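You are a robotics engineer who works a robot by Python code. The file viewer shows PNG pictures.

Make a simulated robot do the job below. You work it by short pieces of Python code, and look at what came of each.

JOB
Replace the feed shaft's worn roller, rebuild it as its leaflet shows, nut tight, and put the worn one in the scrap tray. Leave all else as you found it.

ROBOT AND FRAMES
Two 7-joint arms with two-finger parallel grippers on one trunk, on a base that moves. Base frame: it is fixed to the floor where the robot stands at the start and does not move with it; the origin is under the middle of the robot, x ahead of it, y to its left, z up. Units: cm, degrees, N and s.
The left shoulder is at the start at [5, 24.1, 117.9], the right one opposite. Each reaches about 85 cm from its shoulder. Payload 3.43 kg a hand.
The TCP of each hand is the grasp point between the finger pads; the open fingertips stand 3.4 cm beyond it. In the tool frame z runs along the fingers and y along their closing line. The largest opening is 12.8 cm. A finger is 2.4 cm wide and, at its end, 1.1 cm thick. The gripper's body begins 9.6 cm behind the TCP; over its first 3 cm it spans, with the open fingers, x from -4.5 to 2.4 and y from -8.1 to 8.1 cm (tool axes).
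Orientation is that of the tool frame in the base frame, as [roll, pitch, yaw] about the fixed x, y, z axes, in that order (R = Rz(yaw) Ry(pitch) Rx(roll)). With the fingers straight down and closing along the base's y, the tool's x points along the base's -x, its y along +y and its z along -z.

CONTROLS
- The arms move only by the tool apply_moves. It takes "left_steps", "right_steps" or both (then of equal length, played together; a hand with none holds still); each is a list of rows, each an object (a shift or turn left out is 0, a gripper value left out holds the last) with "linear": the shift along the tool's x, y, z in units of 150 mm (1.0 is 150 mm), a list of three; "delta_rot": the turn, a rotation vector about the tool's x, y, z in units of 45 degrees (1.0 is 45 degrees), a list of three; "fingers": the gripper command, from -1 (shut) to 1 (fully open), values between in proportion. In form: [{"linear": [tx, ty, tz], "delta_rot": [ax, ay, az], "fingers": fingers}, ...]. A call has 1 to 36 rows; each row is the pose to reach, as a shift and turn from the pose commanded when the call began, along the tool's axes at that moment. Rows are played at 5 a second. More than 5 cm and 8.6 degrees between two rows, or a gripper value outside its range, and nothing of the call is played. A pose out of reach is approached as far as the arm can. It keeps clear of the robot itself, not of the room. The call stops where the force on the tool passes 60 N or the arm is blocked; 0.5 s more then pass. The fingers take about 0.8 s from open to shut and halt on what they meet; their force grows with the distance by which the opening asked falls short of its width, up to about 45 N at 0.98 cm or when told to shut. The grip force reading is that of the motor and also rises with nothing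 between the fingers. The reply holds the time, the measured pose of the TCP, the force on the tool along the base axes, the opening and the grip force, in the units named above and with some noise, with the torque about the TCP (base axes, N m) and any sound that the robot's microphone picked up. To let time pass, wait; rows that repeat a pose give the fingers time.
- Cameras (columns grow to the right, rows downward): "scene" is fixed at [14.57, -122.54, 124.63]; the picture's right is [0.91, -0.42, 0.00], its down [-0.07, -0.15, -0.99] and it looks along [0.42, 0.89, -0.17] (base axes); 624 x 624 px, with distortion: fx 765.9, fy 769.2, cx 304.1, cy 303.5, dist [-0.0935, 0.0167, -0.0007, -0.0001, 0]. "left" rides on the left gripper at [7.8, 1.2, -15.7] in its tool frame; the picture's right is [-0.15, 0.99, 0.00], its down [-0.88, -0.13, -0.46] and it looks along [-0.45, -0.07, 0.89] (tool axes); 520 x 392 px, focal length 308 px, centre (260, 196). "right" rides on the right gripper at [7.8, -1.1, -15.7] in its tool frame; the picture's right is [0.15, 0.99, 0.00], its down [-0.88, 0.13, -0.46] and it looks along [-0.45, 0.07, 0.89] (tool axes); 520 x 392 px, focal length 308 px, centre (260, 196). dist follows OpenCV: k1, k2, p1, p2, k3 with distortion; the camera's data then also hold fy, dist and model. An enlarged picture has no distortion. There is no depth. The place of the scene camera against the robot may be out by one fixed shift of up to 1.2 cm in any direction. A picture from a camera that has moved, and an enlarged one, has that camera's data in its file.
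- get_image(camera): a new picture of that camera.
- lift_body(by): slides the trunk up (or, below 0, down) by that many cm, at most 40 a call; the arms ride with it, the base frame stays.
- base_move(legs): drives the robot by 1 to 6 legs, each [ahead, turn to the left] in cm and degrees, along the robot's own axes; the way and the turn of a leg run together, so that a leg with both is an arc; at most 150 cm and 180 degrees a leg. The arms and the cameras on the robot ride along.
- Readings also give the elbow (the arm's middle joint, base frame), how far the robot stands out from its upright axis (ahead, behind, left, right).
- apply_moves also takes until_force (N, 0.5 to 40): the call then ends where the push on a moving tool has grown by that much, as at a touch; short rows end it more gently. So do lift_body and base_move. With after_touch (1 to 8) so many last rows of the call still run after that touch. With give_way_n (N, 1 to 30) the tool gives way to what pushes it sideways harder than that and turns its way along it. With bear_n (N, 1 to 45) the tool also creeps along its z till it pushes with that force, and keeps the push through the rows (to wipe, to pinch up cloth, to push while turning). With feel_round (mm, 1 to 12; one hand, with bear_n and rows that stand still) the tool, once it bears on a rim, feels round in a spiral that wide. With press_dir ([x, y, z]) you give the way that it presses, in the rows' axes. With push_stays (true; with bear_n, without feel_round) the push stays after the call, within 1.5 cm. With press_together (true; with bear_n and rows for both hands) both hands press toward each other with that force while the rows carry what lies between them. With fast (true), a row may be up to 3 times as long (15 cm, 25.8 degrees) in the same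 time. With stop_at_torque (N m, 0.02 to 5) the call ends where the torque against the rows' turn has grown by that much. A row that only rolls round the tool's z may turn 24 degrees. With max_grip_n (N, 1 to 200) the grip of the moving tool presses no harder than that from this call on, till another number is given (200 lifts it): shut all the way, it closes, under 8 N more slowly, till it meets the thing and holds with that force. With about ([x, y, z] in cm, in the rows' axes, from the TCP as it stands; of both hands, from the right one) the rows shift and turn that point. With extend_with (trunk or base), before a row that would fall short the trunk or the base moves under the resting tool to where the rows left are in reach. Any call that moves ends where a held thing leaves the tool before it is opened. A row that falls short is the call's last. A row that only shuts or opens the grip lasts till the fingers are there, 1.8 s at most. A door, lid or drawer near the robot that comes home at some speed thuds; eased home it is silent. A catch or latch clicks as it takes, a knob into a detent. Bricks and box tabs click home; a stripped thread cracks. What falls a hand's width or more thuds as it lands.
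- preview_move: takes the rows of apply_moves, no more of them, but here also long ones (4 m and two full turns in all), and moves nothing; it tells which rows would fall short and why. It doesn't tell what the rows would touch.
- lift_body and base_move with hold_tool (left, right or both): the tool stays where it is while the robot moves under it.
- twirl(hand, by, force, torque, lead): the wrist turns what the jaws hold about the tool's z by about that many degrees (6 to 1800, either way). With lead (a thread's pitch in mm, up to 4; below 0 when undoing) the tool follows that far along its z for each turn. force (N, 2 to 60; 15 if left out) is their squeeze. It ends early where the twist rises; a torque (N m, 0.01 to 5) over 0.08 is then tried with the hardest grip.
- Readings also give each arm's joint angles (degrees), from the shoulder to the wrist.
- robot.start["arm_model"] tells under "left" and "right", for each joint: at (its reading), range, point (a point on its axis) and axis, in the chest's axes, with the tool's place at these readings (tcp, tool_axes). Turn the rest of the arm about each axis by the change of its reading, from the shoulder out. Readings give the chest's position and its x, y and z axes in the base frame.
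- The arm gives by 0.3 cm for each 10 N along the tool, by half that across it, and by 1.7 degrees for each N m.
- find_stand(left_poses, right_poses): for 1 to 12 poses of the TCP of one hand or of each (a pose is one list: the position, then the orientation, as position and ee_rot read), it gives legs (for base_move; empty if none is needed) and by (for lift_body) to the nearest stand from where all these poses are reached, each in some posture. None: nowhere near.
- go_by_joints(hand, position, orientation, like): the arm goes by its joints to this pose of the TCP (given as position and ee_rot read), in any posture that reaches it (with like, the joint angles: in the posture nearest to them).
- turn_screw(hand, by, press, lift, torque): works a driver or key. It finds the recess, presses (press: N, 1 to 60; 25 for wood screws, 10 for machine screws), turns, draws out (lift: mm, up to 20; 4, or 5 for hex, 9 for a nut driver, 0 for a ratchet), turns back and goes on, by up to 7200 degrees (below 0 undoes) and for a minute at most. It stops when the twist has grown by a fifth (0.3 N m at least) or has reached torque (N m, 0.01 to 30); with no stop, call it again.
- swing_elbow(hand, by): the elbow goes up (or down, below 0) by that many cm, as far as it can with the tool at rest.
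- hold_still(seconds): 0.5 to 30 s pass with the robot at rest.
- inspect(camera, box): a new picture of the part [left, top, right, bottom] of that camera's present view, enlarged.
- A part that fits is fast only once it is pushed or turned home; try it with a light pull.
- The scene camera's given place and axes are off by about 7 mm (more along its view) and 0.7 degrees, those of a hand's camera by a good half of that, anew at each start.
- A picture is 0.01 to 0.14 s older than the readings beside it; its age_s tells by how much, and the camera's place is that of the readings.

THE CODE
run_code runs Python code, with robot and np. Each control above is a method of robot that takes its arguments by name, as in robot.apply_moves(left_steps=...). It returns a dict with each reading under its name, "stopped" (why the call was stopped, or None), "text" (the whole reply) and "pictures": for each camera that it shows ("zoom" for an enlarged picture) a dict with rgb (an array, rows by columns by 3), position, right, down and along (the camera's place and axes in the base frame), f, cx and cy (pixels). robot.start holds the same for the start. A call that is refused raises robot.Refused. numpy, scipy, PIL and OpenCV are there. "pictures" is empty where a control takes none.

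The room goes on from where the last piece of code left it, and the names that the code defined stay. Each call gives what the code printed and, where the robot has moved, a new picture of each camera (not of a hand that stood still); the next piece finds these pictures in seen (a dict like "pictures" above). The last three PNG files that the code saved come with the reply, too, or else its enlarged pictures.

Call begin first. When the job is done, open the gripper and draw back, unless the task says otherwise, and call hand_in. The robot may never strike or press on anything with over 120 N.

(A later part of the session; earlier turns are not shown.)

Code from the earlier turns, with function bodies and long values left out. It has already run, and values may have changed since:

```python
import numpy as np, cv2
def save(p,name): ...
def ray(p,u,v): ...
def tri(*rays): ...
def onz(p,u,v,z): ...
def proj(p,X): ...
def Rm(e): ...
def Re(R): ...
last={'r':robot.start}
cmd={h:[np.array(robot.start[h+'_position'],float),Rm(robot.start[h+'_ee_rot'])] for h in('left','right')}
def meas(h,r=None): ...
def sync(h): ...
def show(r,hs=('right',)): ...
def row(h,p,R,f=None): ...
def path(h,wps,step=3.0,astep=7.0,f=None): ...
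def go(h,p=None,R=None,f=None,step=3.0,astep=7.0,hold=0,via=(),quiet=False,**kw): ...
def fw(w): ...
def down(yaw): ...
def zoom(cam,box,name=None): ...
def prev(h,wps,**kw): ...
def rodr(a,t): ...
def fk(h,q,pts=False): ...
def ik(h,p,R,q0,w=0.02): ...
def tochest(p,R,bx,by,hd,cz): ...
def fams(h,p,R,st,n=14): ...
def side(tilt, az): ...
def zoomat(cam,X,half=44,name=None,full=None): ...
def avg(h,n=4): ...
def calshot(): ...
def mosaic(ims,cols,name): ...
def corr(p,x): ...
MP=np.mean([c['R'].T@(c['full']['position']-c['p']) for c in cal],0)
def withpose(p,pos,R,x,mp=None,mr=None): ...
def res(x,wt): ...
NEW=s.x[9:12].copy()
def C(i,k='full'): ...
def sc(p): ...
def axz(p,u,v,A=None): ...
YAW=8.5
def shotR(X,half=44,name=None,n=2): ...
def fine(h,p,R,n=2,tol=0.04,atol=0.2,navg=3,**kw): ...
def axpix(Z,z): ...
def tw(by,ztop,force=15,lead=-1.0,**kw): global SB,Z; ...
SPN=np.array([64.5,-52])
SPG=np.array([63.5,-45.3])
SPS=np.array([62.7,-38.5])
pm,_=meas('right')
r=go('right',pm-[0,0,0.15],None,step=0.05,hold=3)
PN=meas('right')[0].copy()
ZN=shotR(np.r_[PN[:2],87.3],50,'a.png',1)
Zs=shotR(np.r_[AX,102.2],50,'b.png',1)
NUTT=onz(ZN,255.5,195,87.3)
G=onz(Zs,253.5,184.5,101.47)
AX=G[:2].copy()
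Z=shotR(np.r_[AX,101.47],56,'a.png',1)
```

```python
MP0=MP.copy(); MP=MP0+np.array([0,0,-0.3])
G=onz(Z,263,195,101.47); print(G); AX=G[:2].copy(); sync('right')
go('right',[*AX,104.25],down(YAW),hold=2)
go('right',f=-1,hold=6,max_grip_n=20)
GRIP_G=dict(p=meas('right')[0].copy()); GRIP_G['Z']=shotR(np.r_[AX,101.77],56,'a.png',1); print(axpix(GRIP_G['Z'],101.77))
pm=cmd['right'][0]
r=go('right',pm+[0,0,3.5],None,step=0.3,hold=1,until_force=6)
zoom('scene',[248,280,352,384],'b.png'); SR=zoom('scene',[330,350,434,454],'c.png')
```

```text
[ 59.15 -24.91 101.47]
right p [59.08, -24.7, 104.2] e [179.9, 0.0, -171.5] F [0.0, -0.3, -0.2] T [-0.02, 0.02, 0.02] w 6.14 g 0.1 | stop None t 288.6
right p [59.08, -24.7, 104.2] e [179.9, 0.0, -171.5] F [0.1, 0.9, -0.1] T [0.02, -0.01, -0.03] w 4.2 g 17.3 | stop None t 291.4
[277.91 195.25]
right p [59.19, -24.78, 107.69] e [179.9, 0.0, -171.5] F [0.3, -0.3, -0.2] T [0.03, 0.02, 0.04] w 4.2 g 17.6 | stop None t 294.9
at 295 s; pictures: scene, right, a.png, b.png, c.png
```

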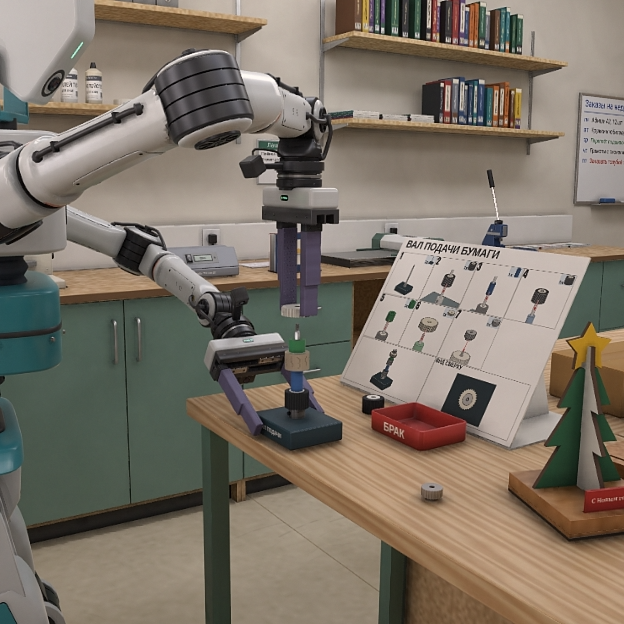

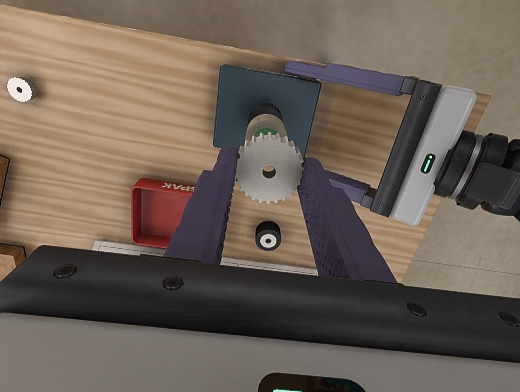

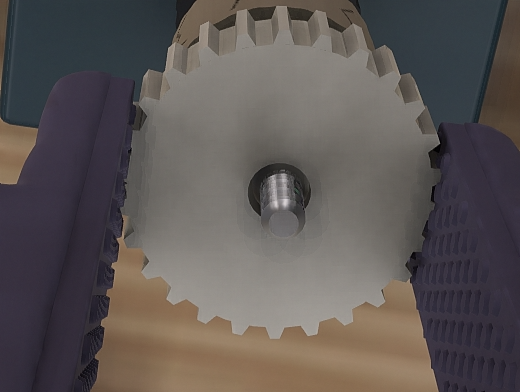

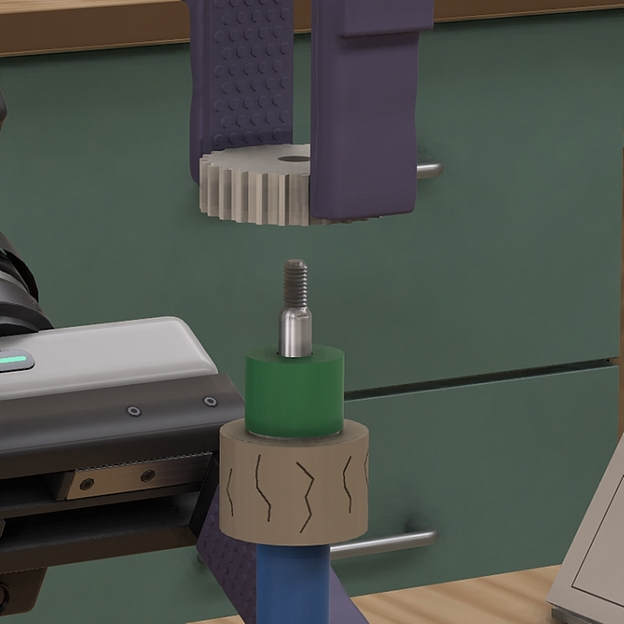

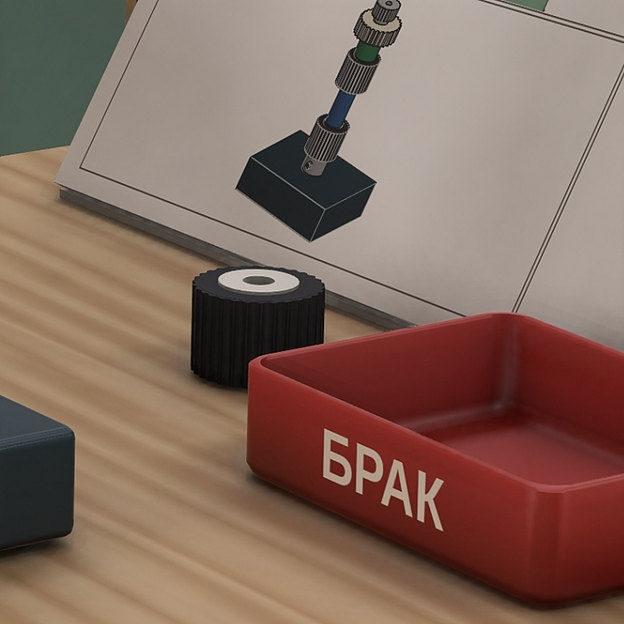

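```python
def setdown(xy,zexp,wopen,name=None,ztop=None,lift=95):
    go('right',[*xy,zexp+1.0],down(YAW),step=2,hold=1,via=[([*xy,max(meas('right')[0][2],zexp+1)],down(YAW))],quiet=True)
    r=go('right',[*xy,zexp-0.8],down(YAW),step=0.08,until_force=3.5)
    r=robot.hold_still(seconds=1); last['r']=r; print('rest',r['right_position'],r['right_mean force'])
    return meas('right')[0].copy()
PG=setdown(SPG,89.5,5.6)
zoom('scene',[370,410,474,514],'a.png')
```

```text
right p [63.61, -45.17, 89.74] e [-179.7, 0.2, -171.3] F [0.0, -0.2, 0.5] T [0.02, 0.0, 0.0] w 4.2 g 17.6 | stop stopped in row 14 (right hand): the force on the tool changed by as much as was asked; the commanded pose now lies on the row's line, as far along as the tool got t 302.9
rest [63.6, -45.19, 89.74] [-0.39, -0.03, 0.42]
at 304 s; pictures: scene, right, a.png
```

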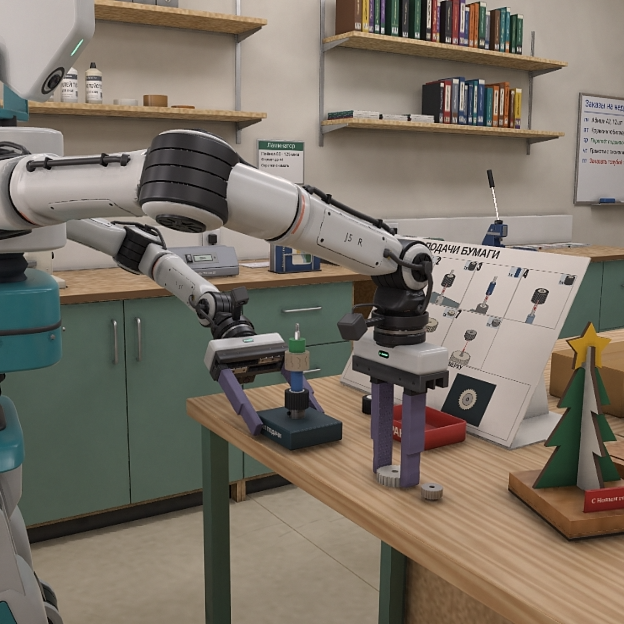

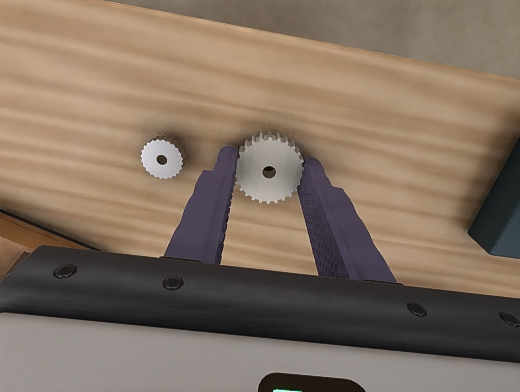

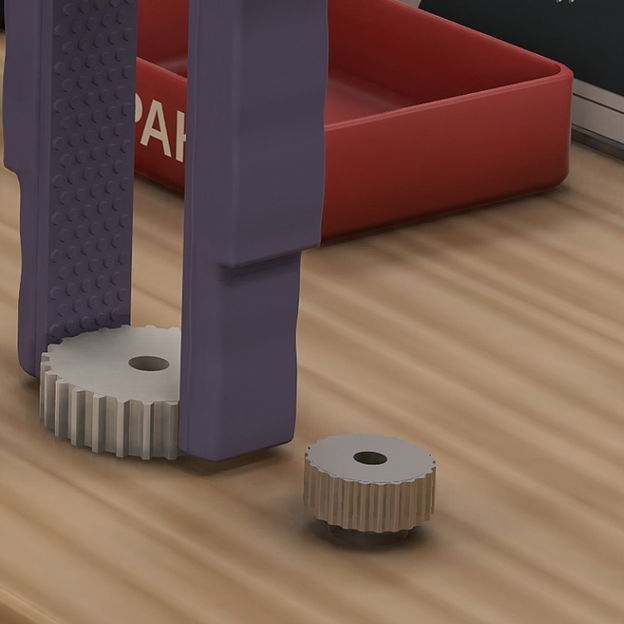

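```python
sync('right')
go('right',f=fw(5.6),hold=5)
ZG=shotR(np.r_[PG[:2],87.3],56,'a.png',1); print('axis pixel',axpix(ZG,87.3)); sync('right')
go('right',[*SPG,95],down(YAW),step=1.5,quiet=True)
go('right',[*AX,108],down(YAW),via=[([*SPG,108.5],down(YAW))],f=fw(4.2),hold=2)
Zs=shotR(np.r_[AX,101],50,'b.png',1); print(proj(Zs,np.r_[AX,100.6]),proj(Zs,np.r_[AX,102.87]))
```

```text
right p [63.6, -45.19, 89.74] e [-179.7, 0.2, -171.4] F [0.0, 0.0, 0.6] T [0.01, 0.01, -0.01] w 5.62 g 0.1 | stop None t 305.4
axis pixel [259.32 197.3 ]
right p [59.33, -25.04, 108.01] e [179.9, -0.2, -171.4] F [0.6, 0.2, 0.2] T [0.01, 0.01, 0.0] w 4.2 g 0.0 | stop None t 310.6
[257.76 186.63] [262.37 235.19]
at 311 s; pictures: scene, right, a.png, b.png
```

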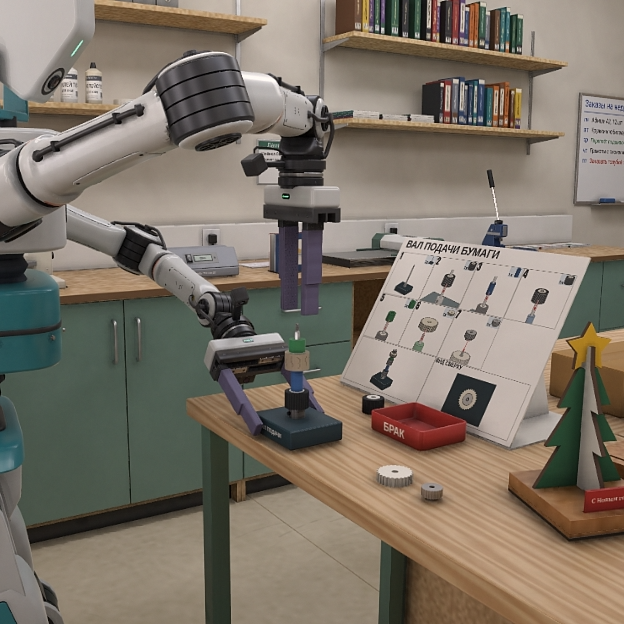

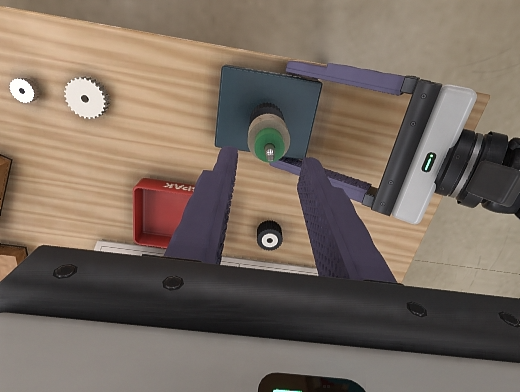

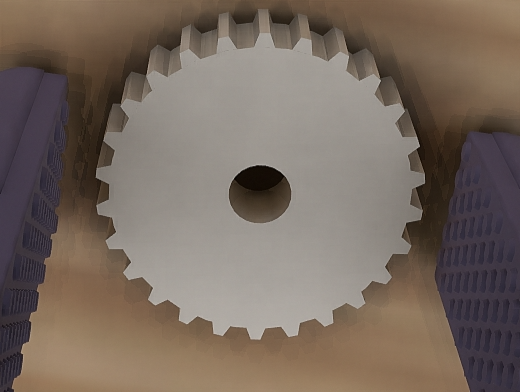

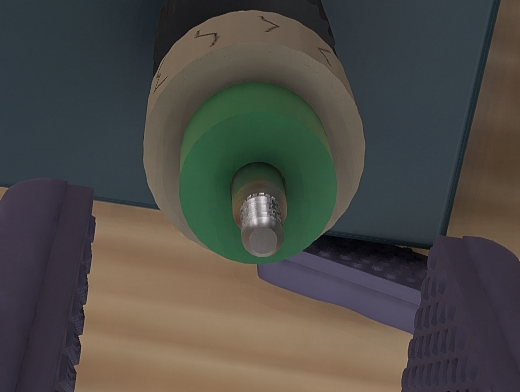

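```python
GEART=onz(ZG,260,194.5,87.3); print('gear on table',GEART)
print(onz(Zs,263,241,102.87),onz(Zs,258,187.5,100.6)); AX=(onz(Zs,263,241,102.87)[:2]+onz(Zs,258,187.5,100.6)[:2])/2; sync('right')
go('right',[*AX,102.5],down(YAW),step=0.7,hold=2,until_force=5)
Z=shotR(np.r_[AX,101],50,'a.png',1); print('axis pixel',axpix(Z,100.6),axpix(Z,102.87))
zoom('scene',[248,280,352,384],'b.png')
```

```text
gear on table [ 63.57 -45.2   87.3 ]
[ 59.23 -24.88 102.87] [ 59.16 -24.9  100.6 ]
right p [59.1, -24.91, 102.48] e [179.9, -0.2, -171.4] F [-1.3, -1.7, 0.4] T [0.0, 0.02, 0.01] w 4.2 g 0.1 | stop None t 313.9
axis pixel [260.28 177.37] [265.41 257.42]
at 314 s; pictures: scene, right, a.png, b.png
```

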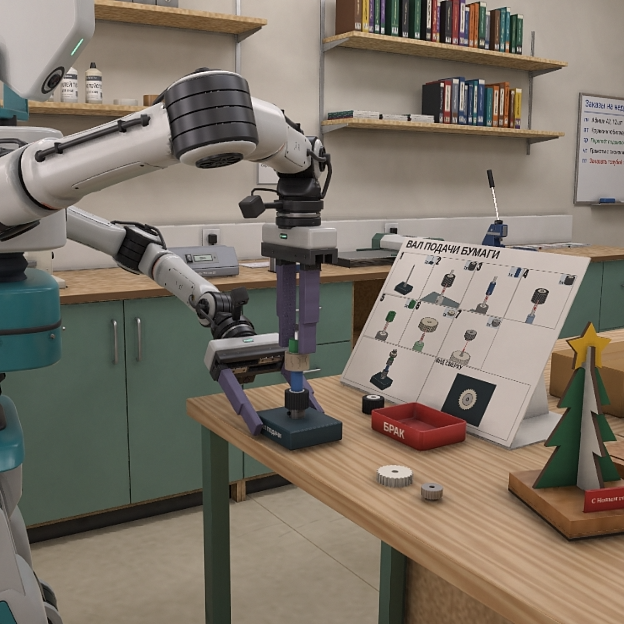

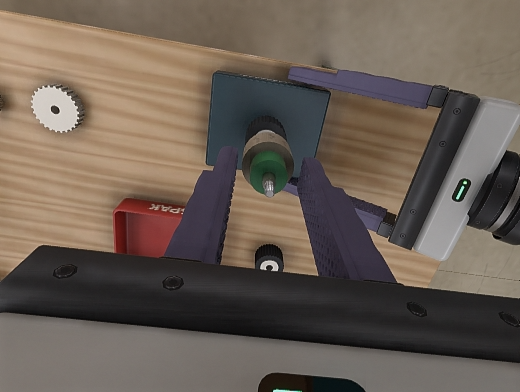

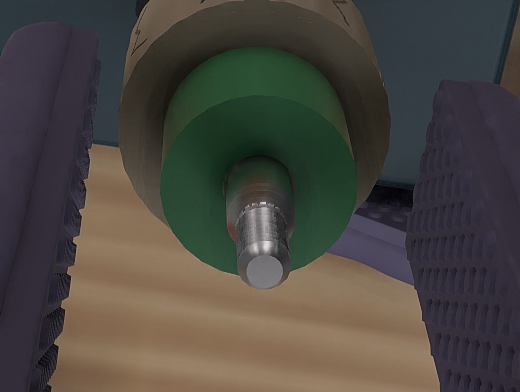

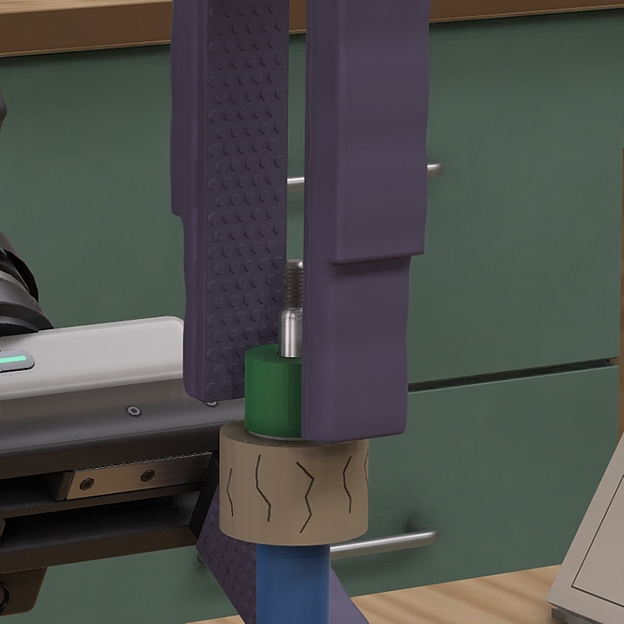

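```python
G=onz(Z,259,184.5,100.6); print(G,axz(Z,264,271,G)); AX=G[:2].copy(); sync('right')
go('right',[*AX,102.5],down(YAW),hold=2)
go('right',f=-1,hold=6,max_grip_n=20)
GRIP_S=dict(p=meas('right')[0].copy()); GRIP_S['Z']=shotR(np.r_[AX,100.6],50,'a.png',1); print(axpix(GRIP_S['Z'],100.6))
pm=cmd['right'][0]
r=go('right',pm+[0,0,6],None,step=0.3,hold=1,until_force=6)
zoom('scene',[248,280,352,384],'b.png')
```

```text
[ 59.21 -24.9  100.6 ] (np.float64(103.03), np.float64(-0.01))
right p [59.15, -24.86, 102.44] e [-180.0, 0.2, -171.5] F [-0.1, -0.3, 0.3] T [0.01, -0.02, 0.01] w 4.2 g 0.1 | stop None t 315.1
right p [59.04, -24.81, 102.49] e [-180.0, 0.2, -171.6] F [-0.2, 1.1, 0.8] T [0.0, -0.02, 0.0] w 2.33 g 17.3 | stop None t 317.9
[270.64 185.84]
right p [59.05, -24.79, 108.46] e [-180.0, 0.3, -171.6] F [0.6, -0.5, -0.1] T [0.01, 0.05, 0.0] w 2.33 g 17.4 | stop None t 322.9
at 323 s; pictures: scene, right, a.png, b.png
```

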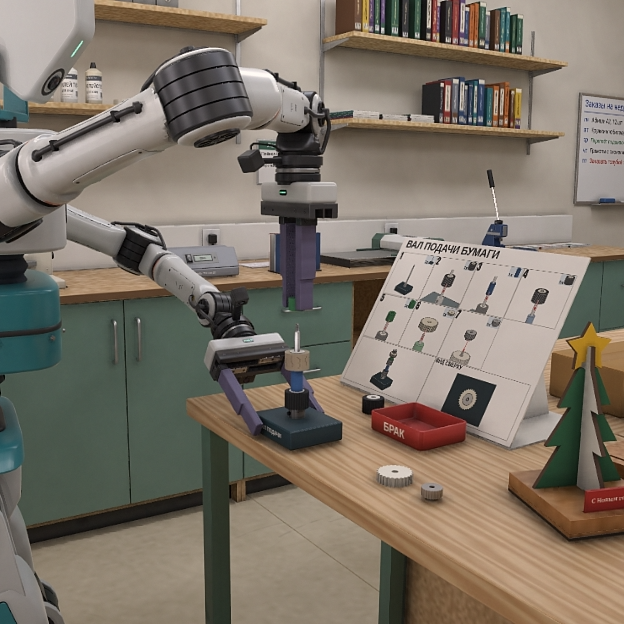

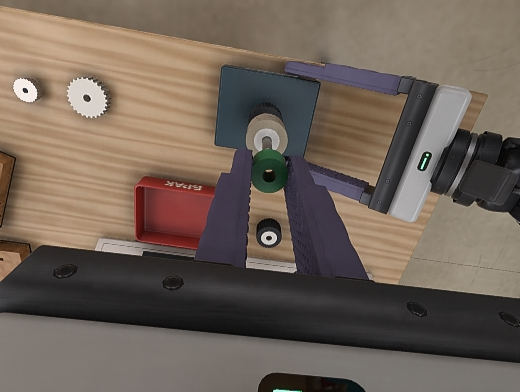

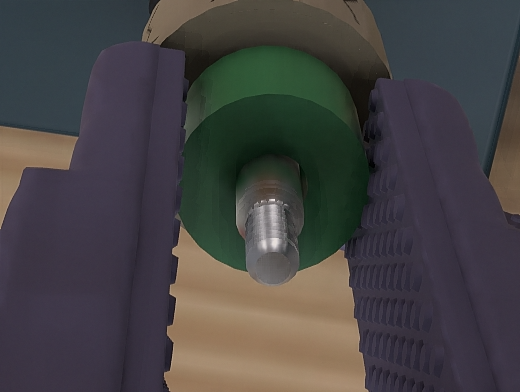

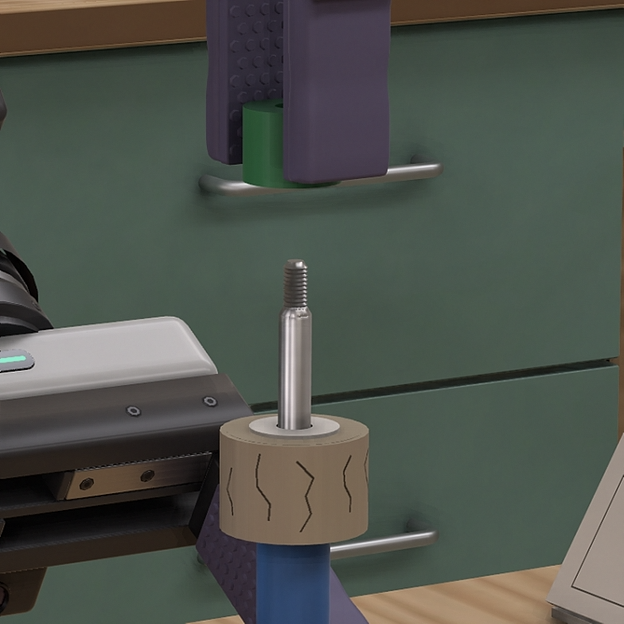

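```python
PS=setdown(SPS,89.8,4)
sync('right')
go('right',f=fw(3.8),hold=5)
ZS=shotR(np.r_[PS[:2],88.0],50,'a.png',1); print('axis pixel',axpix(ZS,88.0)); sync('right')
go('right',[*SPS,95],down(YAW),step=1.5,quiet=True)
go('right',[*AX,108],down(YAW),via=[([*SPS,108.5],down(YAW))],f=fw(5.2),hold=2)
Zs=shotR(np.r_[AX,100.5],50,'b.png',1); print(proj(Zs,np.r_[AX,98.75]),proj(Zs,np.r_[AX,102.95]))
```

```text
right p [62.75, -38.46, 89.7] e [-180.0, 0.3, -171.6] F [1.2, 0.0, -0.1] T [-0.01, -0.05, 0.01] w 2.33 g 17.4 | stop stopped in row 17 (right hand): the force on the tool changed by as much as was asked; the commanded pose now lies on the row's line, as far along as the tool got t 330.8
rest [62.75, -38.46, 89.7] [0.29, -0.06, 0.36]
right p [62.75, -38.46, 89.7] e [-180.0, 0.2, -171.6] F [-0.7, 0.7, -0.4] T [0.0, 0.01, 0.0] w 3.82 g 0.2 | stop None t 333.4
axis pixel [260.72 197.05]
right p [59.08, -24.77, 108.04] e [-179.9, 0.3, -171.6] F [0.0, -0.4, -0.1] T [0.0, -0.03, 0.02] w 5.2 g 0.1 | stop None t 337.4
[260.12 162.48] [263.72 249.42]
at 338 s; pictures: scene, right, a.png, b.png
```

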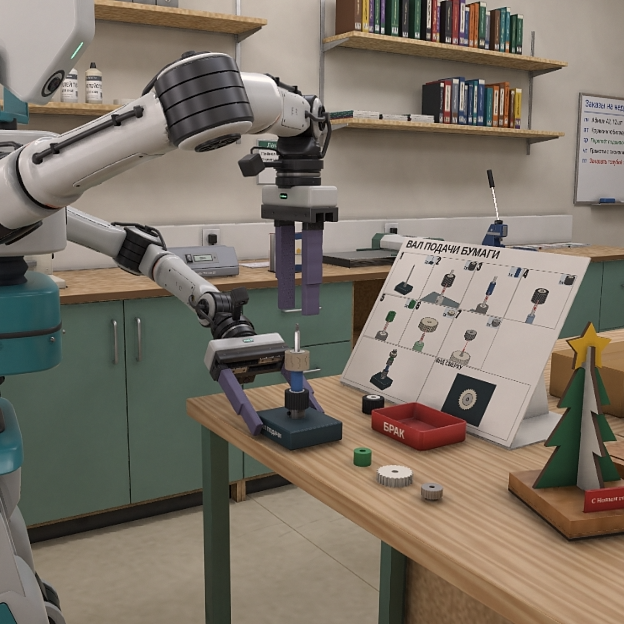

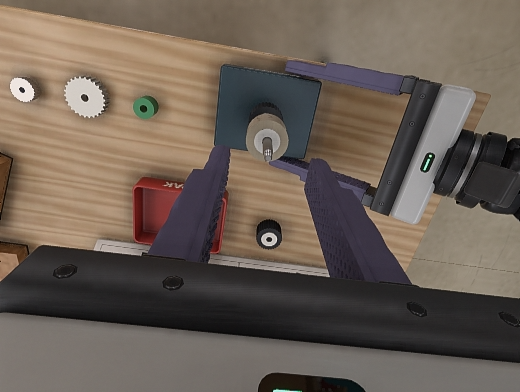

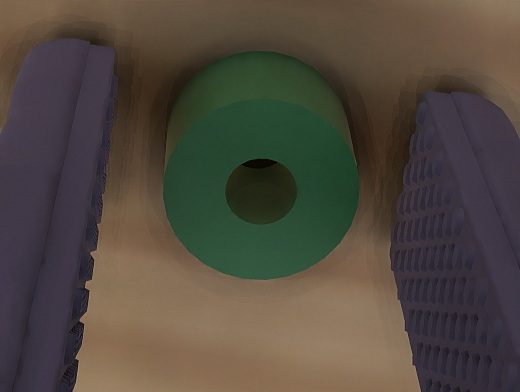

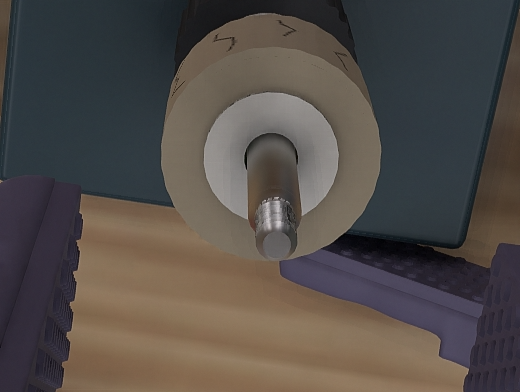

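```python
SPACT=onz(ZS,261,191.5,88.0); print('spacer on table',SPACT)
print(onz(Zs,276.5,246,102.95),onz(Zs,271.5,159,98.75)); AX=(onz(Zs,276.5,246,102.95)[:2]+onz(Zs,271.5,159,98.75)[:2])/2; sync('right')
go('right',[*AX,100.1],down(YAW),step=0.7,hold=2,until_force=5)
Z=shotR(np.r_[AX,100],56,'a.png',1); print('axis pixel',axpix(Z,98.75),axpix(Z,102.95))
zoom('scene',[248,280,352,384],'b.png')
```

```text
spacer on table [ 62.7  -38.48  88.  ]
[ 59.11 -24.75 102.95] [ 59.1  -24.74  98.75]
right p [59.01, -24.76, 100.03] e [179.8, -0.1, -171.4] F [0.4, -0.3, 0.3] T [-0.04, 0.0, 0.02] w 5.2 g 0.0 | stop None t 341.6
axis pixel [256.78 148.65] [266.83 305.43]
at 342 s; pictures: scene, right, a.png, b.png
```

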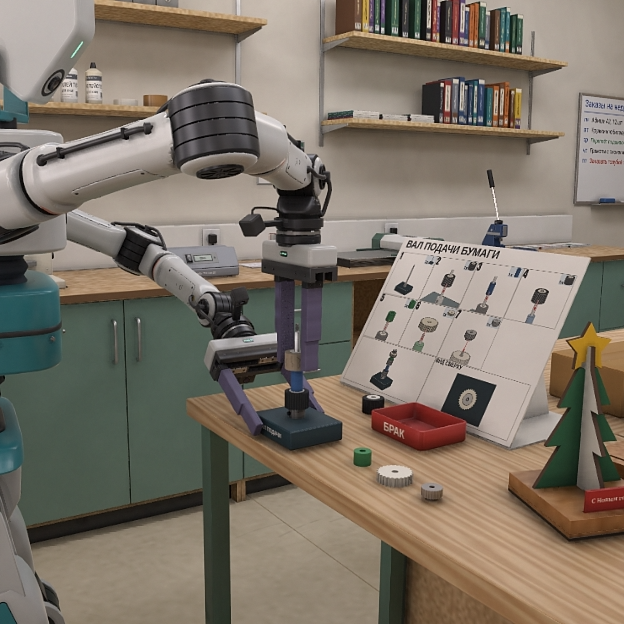

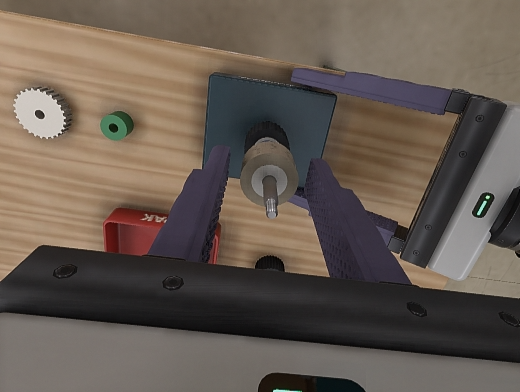

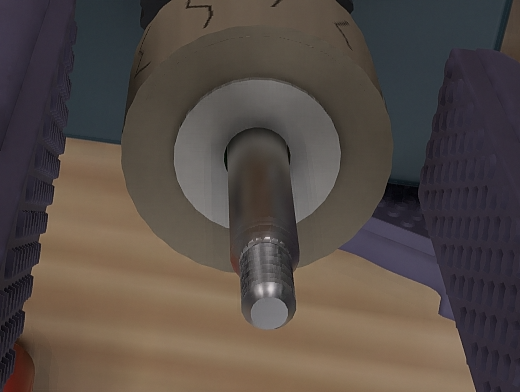

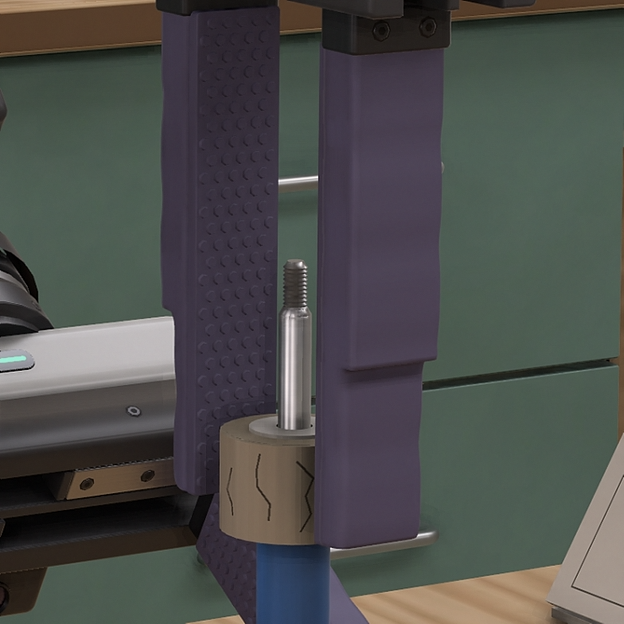

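```python
G=onz(Z,257.5,157,98.75); print(G,axz(Z,269.5,313,G)); AX=G[:2].copy(); sync('right')
go('right',[*AX,100.1],down(YAW),hold=2)
go('right',f=-1,hold=6,max_grip_n=20)
GRIP_R=dict(p=meas('right')[0].copy()); GRIP_R['Z']=shotR(np.r_[AX,100],56,'a.png',1); print(axpix(GRIP_R['Z'],98.75))
pm=cmd['right'][0]
r=go('right',pm+[0,0,8.5],None,step=0.3,hold=1,until_force=6)
zoom('scene',[248,280,352,384],'b.png')
ZT=shotR([75.5,-31.5,88],75,'c.png',1)
```

```text
[ 59.12 -24.72  98.75] (np.float64(102.91), np.float64(0.01))
right p [59.18, -24.75, 100.1] e [179.8, -0.1, -171.4] F [-1.1, 0.6, -0.1] T [-0.02, 0.01, -0.01] w 5.2 g 0.0 | stop None t 342.8
right p [59.2, -24.75, 100.11] e [-179.8, -0.4, -171.6] F [-0.1, 0.6, -0.5] T [0.02, -0.02, -0.01] w 3.5 g 16.5 | stop None t 345.6
[251.95 160.47]
right p [59.17, -24.68, 108.58] e [-179.8, -0.4, -171.6] F [-0.4, 0.1, -0.7] T [-0.01, 0.01, 0.01] w 3.5 g 16.5 | stop None t 352.3
at 353 s; pictures: scene, right, a.png, b.png, c.png
```

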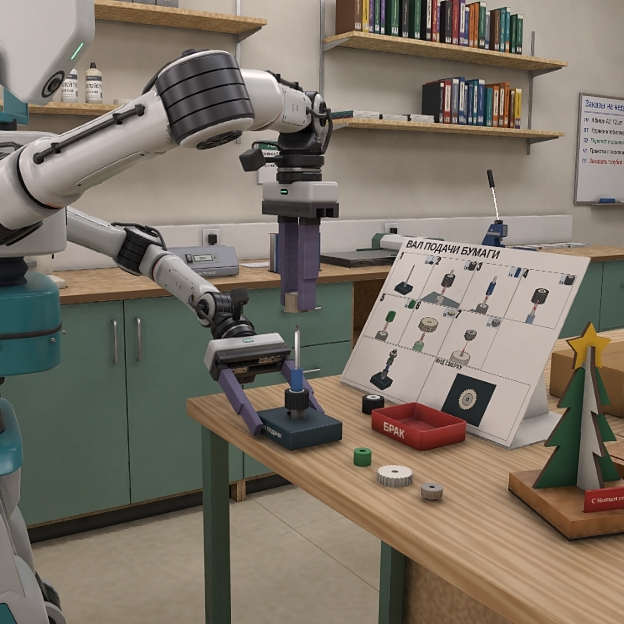

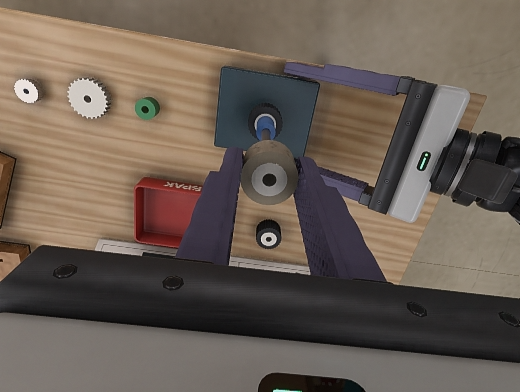

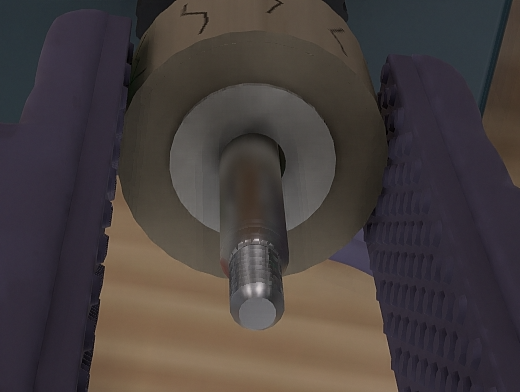

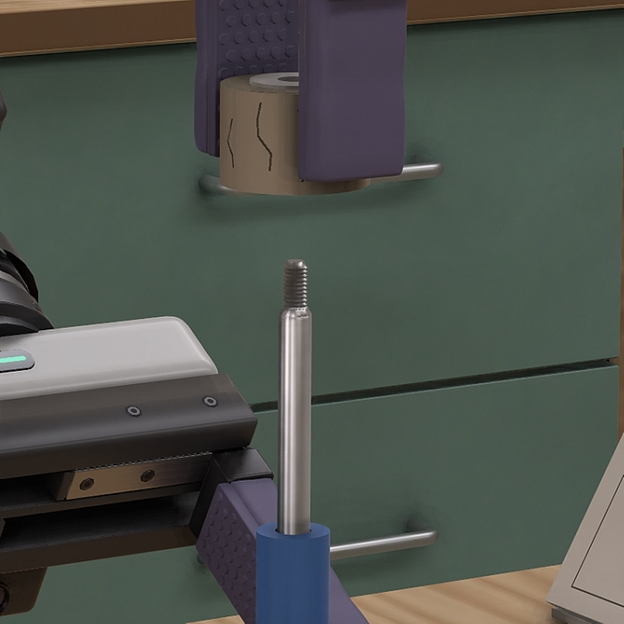

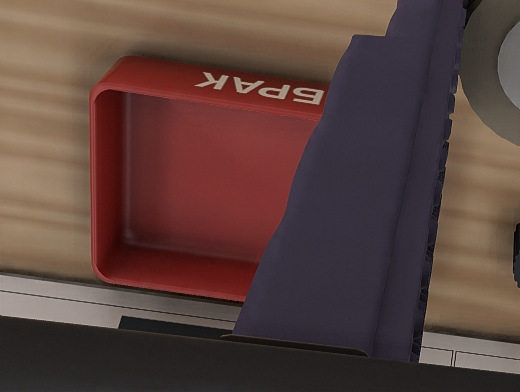

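```python
print([onz(ZT,*uv,89) for uv in [(90,88),(93,282)]])
TR=np.array([74.8,-31.6])
r=go('right',[*TR,96],down(YAW),via=[([*TR,108.5],down(YAW))],step=2,hold=2); print(r['right_joint angles'],r['right_elbow'])
ZT=shotR([*TR,89],110,'a.png',1)
```

```text
[array([ 72.13, -38.22,  89.  ]), array([ 80.67, -37.14,  89.  ])]
right p [74.78, -31.62, 95.94] e [-179.8, 0.2, -171.6] F [0.1, 0.0, 0.3] T [0.02, 0.0, 0.0] w 3.5 g 17.2 | stop None t 356.5
[97.5, 34.8, -109.8, 57.7, 103.4, -80.2, 12.3] [46.24, -40.59, 124.08]
at 357 s; pictures: scene, right, a.png
```

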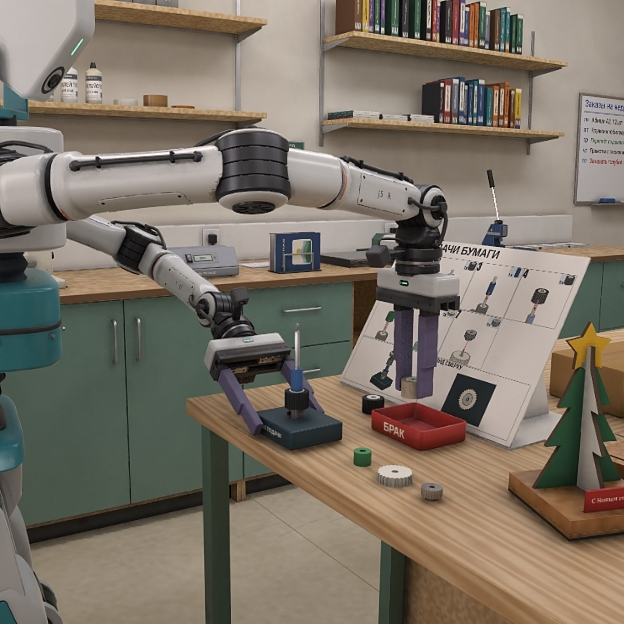

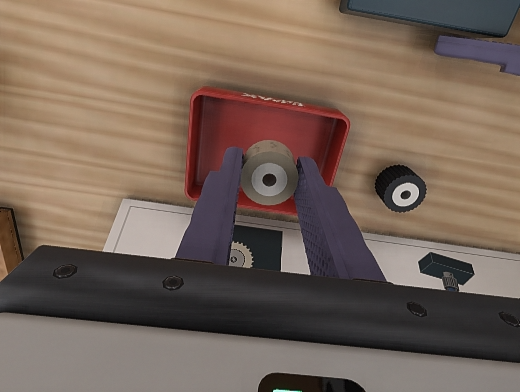

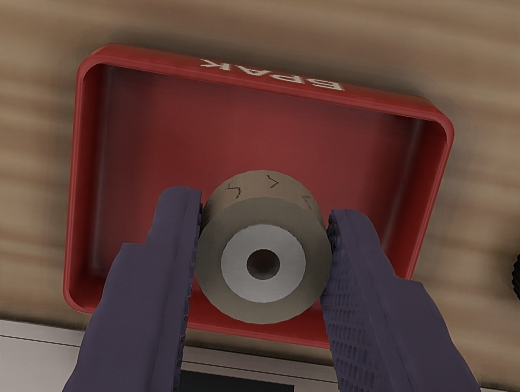

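```python
cs=np.array([onz(ZT,*uv,89) for uv in [(80,55),(455,120),(62,308)]]); print(cs,(cs[1]+cs[2])/2)
TR=((cs[1]+cs[2])/2)[:2]
PT=setdown(TR,90.2,5)
zoom('scene',[360,360,480,480],'a.png')
```

```text
[[ 72.09 -38.15  89.  ]
 [ 70.67 -26.5   89.  ]
 [ 80.74 -37.13  89.  ]] [ 75.7  -31.82  89.  ]
right p [75.74, -32.06, 90.36] e [-179.7, 0.0, -171.7] F [0.0, -0.7, 0.2] T [-0.01, 0.01, -0.04] w 3.5 g 16.8 | stop stopped in row 15 (right hand): the force on the tool changed by as much as was asked; the commanded pose now lies on the row's line, as far along as the tool got t 361.8
rest [75.74, -32.06, 90.36] [0.21, 0.07, 0.25]
at 363 s; pictures: scene, right, a.png
```

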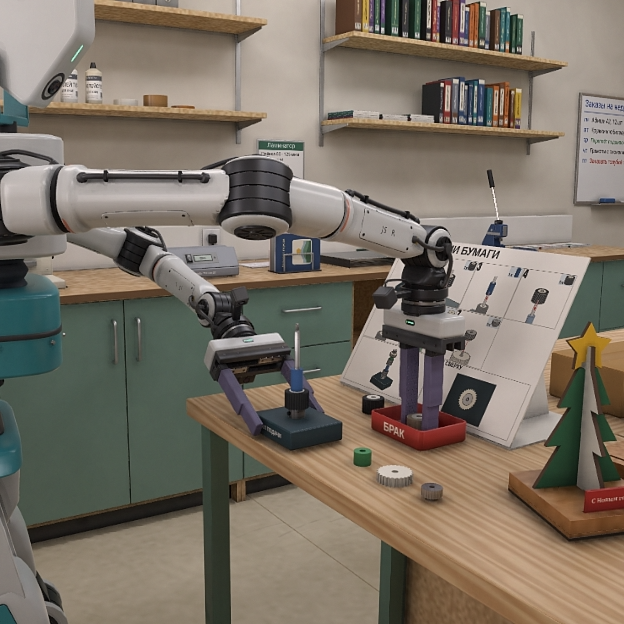

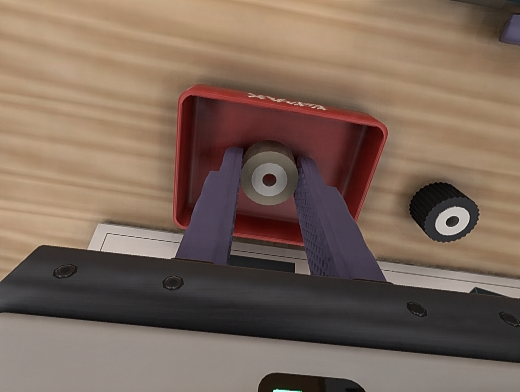

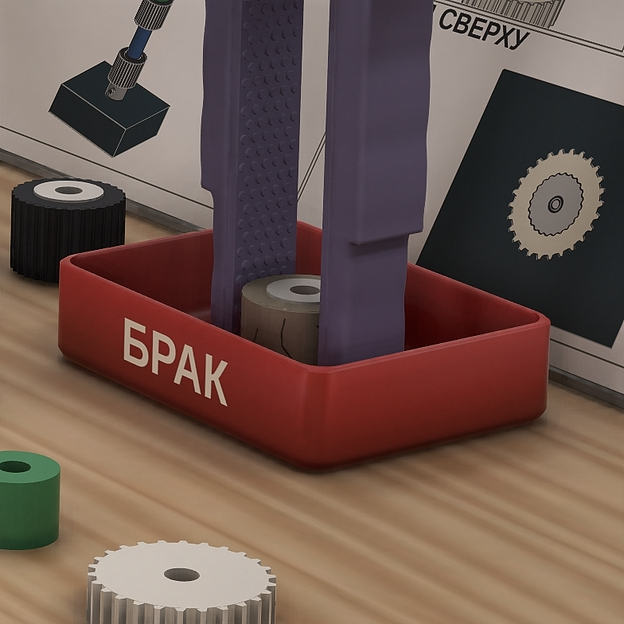

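```python
sync('right')
go('right',f=fw(5.2),hold=5); sync('right')
go('right',[*TR,97],down(YAW),step=1.5,quiet=True)
r=go('right',[*NEW[:2],95],down(YAW),via=[([*NEW[:2],97],down(YAW))],step=2,hold=2); print(r['right_joint angles'],r['right_elbow'])
Zs=shotR(np.r_[NEW[:2],88.5],50,'a.png',1); print(proj(Zs,np.r_[NEW[:2],88.5]))
```

```text
right p [75.74, -32.06, 90.36] e [-179.7, 0.0, -171.8] F [-0.8, 0.2, -0.4] T [0.01, -0.01, -0.05] w 5.2 g 0.0 | stop None t 364.5
right p [75.32, -19.17, 94.99] e [-179.7, 0.0, -171.7] F [-0.1, -0.2, -0.4] T [0.0, -0.02, 0.0] w 5.2 g 0.1 | stop None t 368.0
[97.3, 20.8, -110.3, 55.9, 105.7, -79.5, 24.1] [49.2, -33.27, 123.91]
[261.1  196.14]
at 369 s; pictures: scene, right, a.png
```

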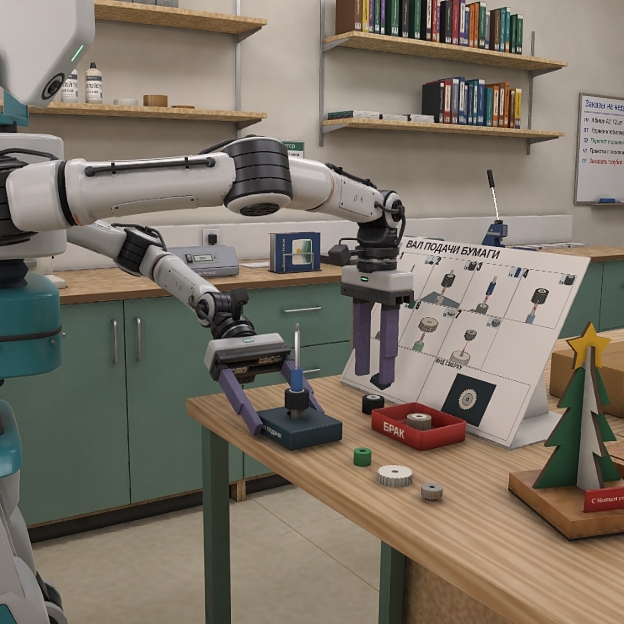

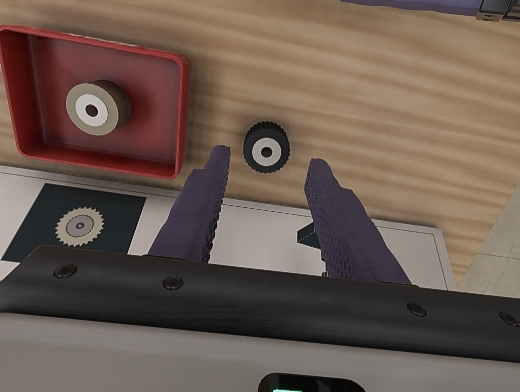

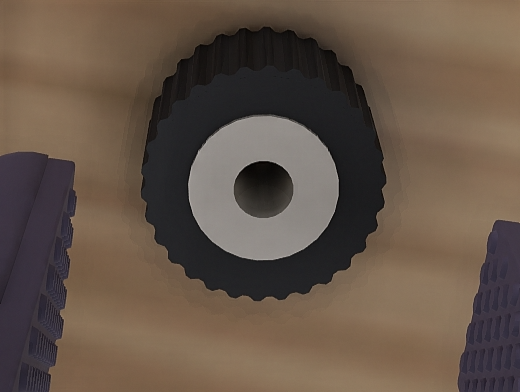

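```python
print('hub d new',np.linalg.norm(onz(Zs,188.5,188,88.5)-onz(Zs,339,188,88.5)),'old',np.linalg.norm(onz(Z,174,157,98.75)-onz(Z,341,157,98.75)), 'bore',np.linalg.norm(onz(Zs,233.5,189,88.5)-onz(Zs,294,189,88.5)))
W=onz(Zs,263.7,189.5,88.5); print(W); sync('right')
go('right',[*W[:2],89.9],down(YAW),step=0.7,hold=2,until_force=5)
Z=shotR(W,56,'a.png',1); print('axis pixel',axpix(Z,88.5))
```

```text
hub d new 2.205426165236316 old 2.2073332592457207 bore 0.8868198812362649
[ 75.31 -19.32  88.5 ]
right p [75.34, -19.37, 89.88] e [179.7, -0.2, -171.3] F [0.1, 1.3, -0.3] T [0.0, 0.01, 0.0] w 5.2 g 0.1 | stop None t 371.1
axis pixel [256.56 196.09]
at 372 s; pictures: scene, right, a.png
```

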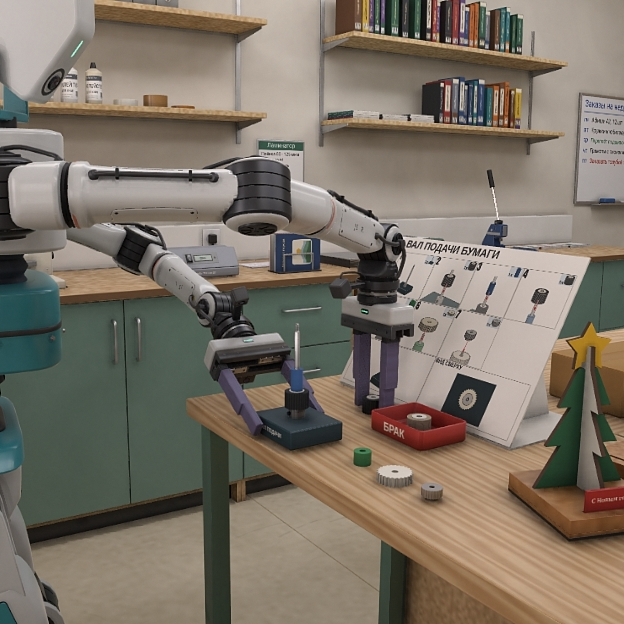

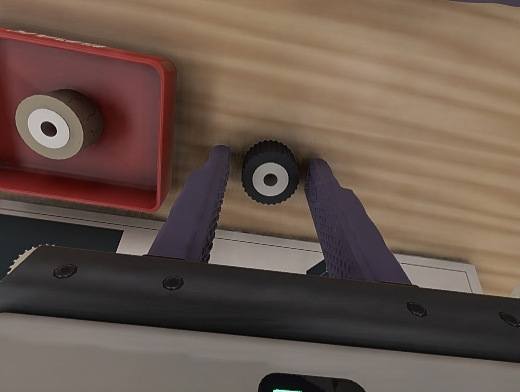

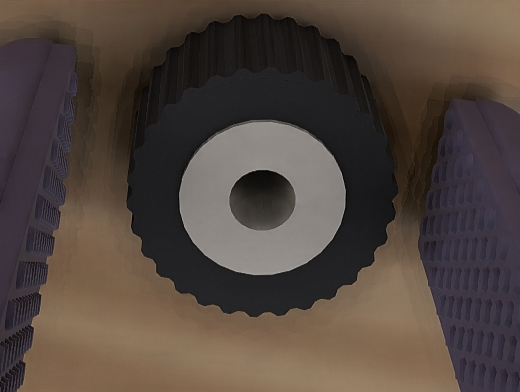

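```python
go('right',f=-1,hold=6,max_grip_n=20)
pm=cmd['right'][0]
go('right',pm+[0,0,3],None,step=0.7,quiet=True)
r=go('right',[*AX,110],down(YAW),via=[([73,-20,110],down(YAW))],step=2,hold=1)
go('right',[*AX,107.6],down(YAW),step=0.5,hold=2)
Z=shotR(np.r_[AX,101],60,'a.png',1); print('axis pixel',[axpix(Z,z) for z in (106.2,96.25,93.0)])
SB=zoom('scene',[248,280,352,384],'b.png')
```

```text
right p [75.36, -19.4, 89.91] e [179.8, -0.2, -171.3] F [-0.4, -0.2, 0.1] T [0.0, 0.03, 0.0] w 3.35 g 17.2 | stop None t 374.4
right p [59.21, -25.2, 109.89] e [179.8, -0.2, -171.3] F [0.3, -0.3, -1.1] T [0.0, 0.01, -0.03] w 3.35 g 17.2 | stop None t 379.8
right p [59.21, -25.03, 107.52] e [179.8, -0.2, -171.3] F [0.9, -0.3, -0.4] T [0.01, 0.03, -0.02] w 3.35 g 17.6 | stop None t 381.2
axis pixel [array([252.54, 310.95]), array([240.51, 123.25]), array([238.09,  85.56])]
at 382 s; pictures: scene, right, a.png, b.png
```

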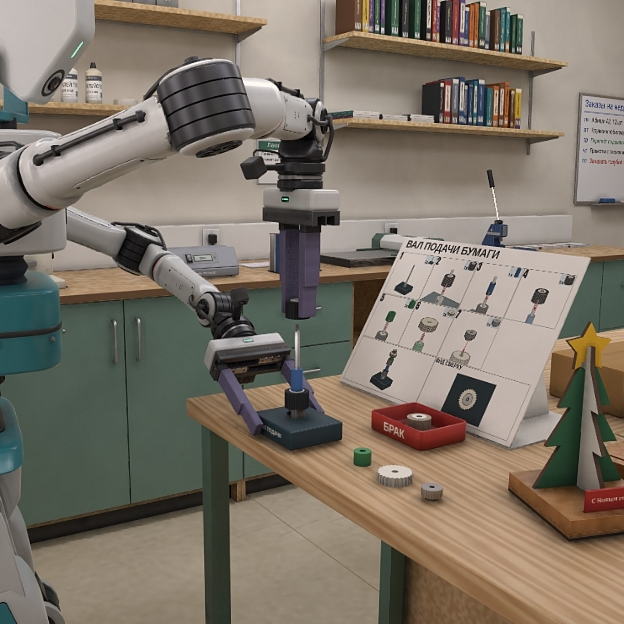

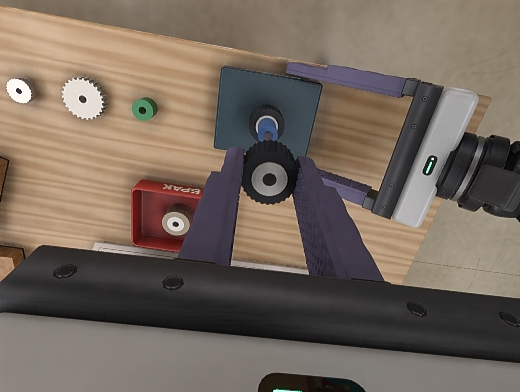

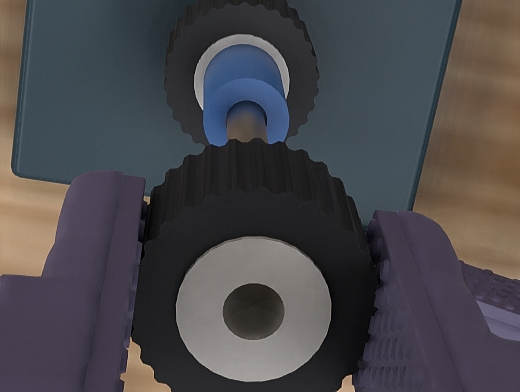

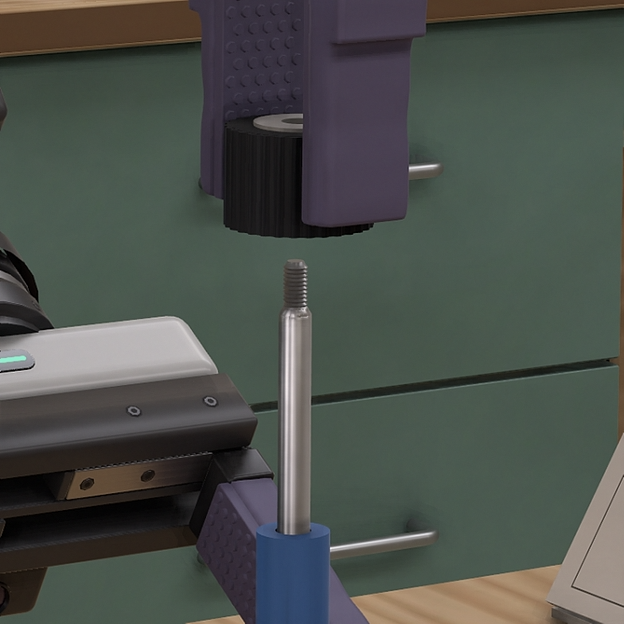

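```python
pm,Rr=meas('right')
hub=onz(Z,253.5,311.5,pm[2]-1.38); b1=onz(Z,246.3,119,96.25); b2=onz(Z,241.7,80.5,93.0); print(hub,b1,b2,pm)
d=(b1+b2)[:2]/2-hub[:2]; print(d,'scene right comp',d@[0.905,-0.425])
sync('right'); tgt=pm+np.r_[-0.05,0.09,-0.4]
go('right',tgt,down(YAW),hold=2)
Z=shotR(np.r_[AX,101],60,'a.png',1); print('axis pixel',[axpix(Z,z) for z in (meas('right')[0][2]-1.38,96.25,93.0)])
SB=zoom('scene',[248,280,352,384],'b.png')
```

```text
[ 59.23 -25.   106.15] [ 59.04 -24.91  96.25] [ 59.02 -24.94  93.  ] [ 59.21 -25.03 107.53]
[-0.2   0.08] scene right comp -0.21173295874400744
right p [59.15, -24.95, 107.28] e [179.8, -0.1, -171.3] F [0.5, 0.4, -1.0] T [0.02, 0.05, 0.0] w 3.35 g 17.6 | stop None t 382.4
axis pixel [array([256.81, 302.5 ]), array([245.12, 120.1 ]), array([242.69,  82.12])]
at 383 s; pictures: scene, right, a.png, b.png
```

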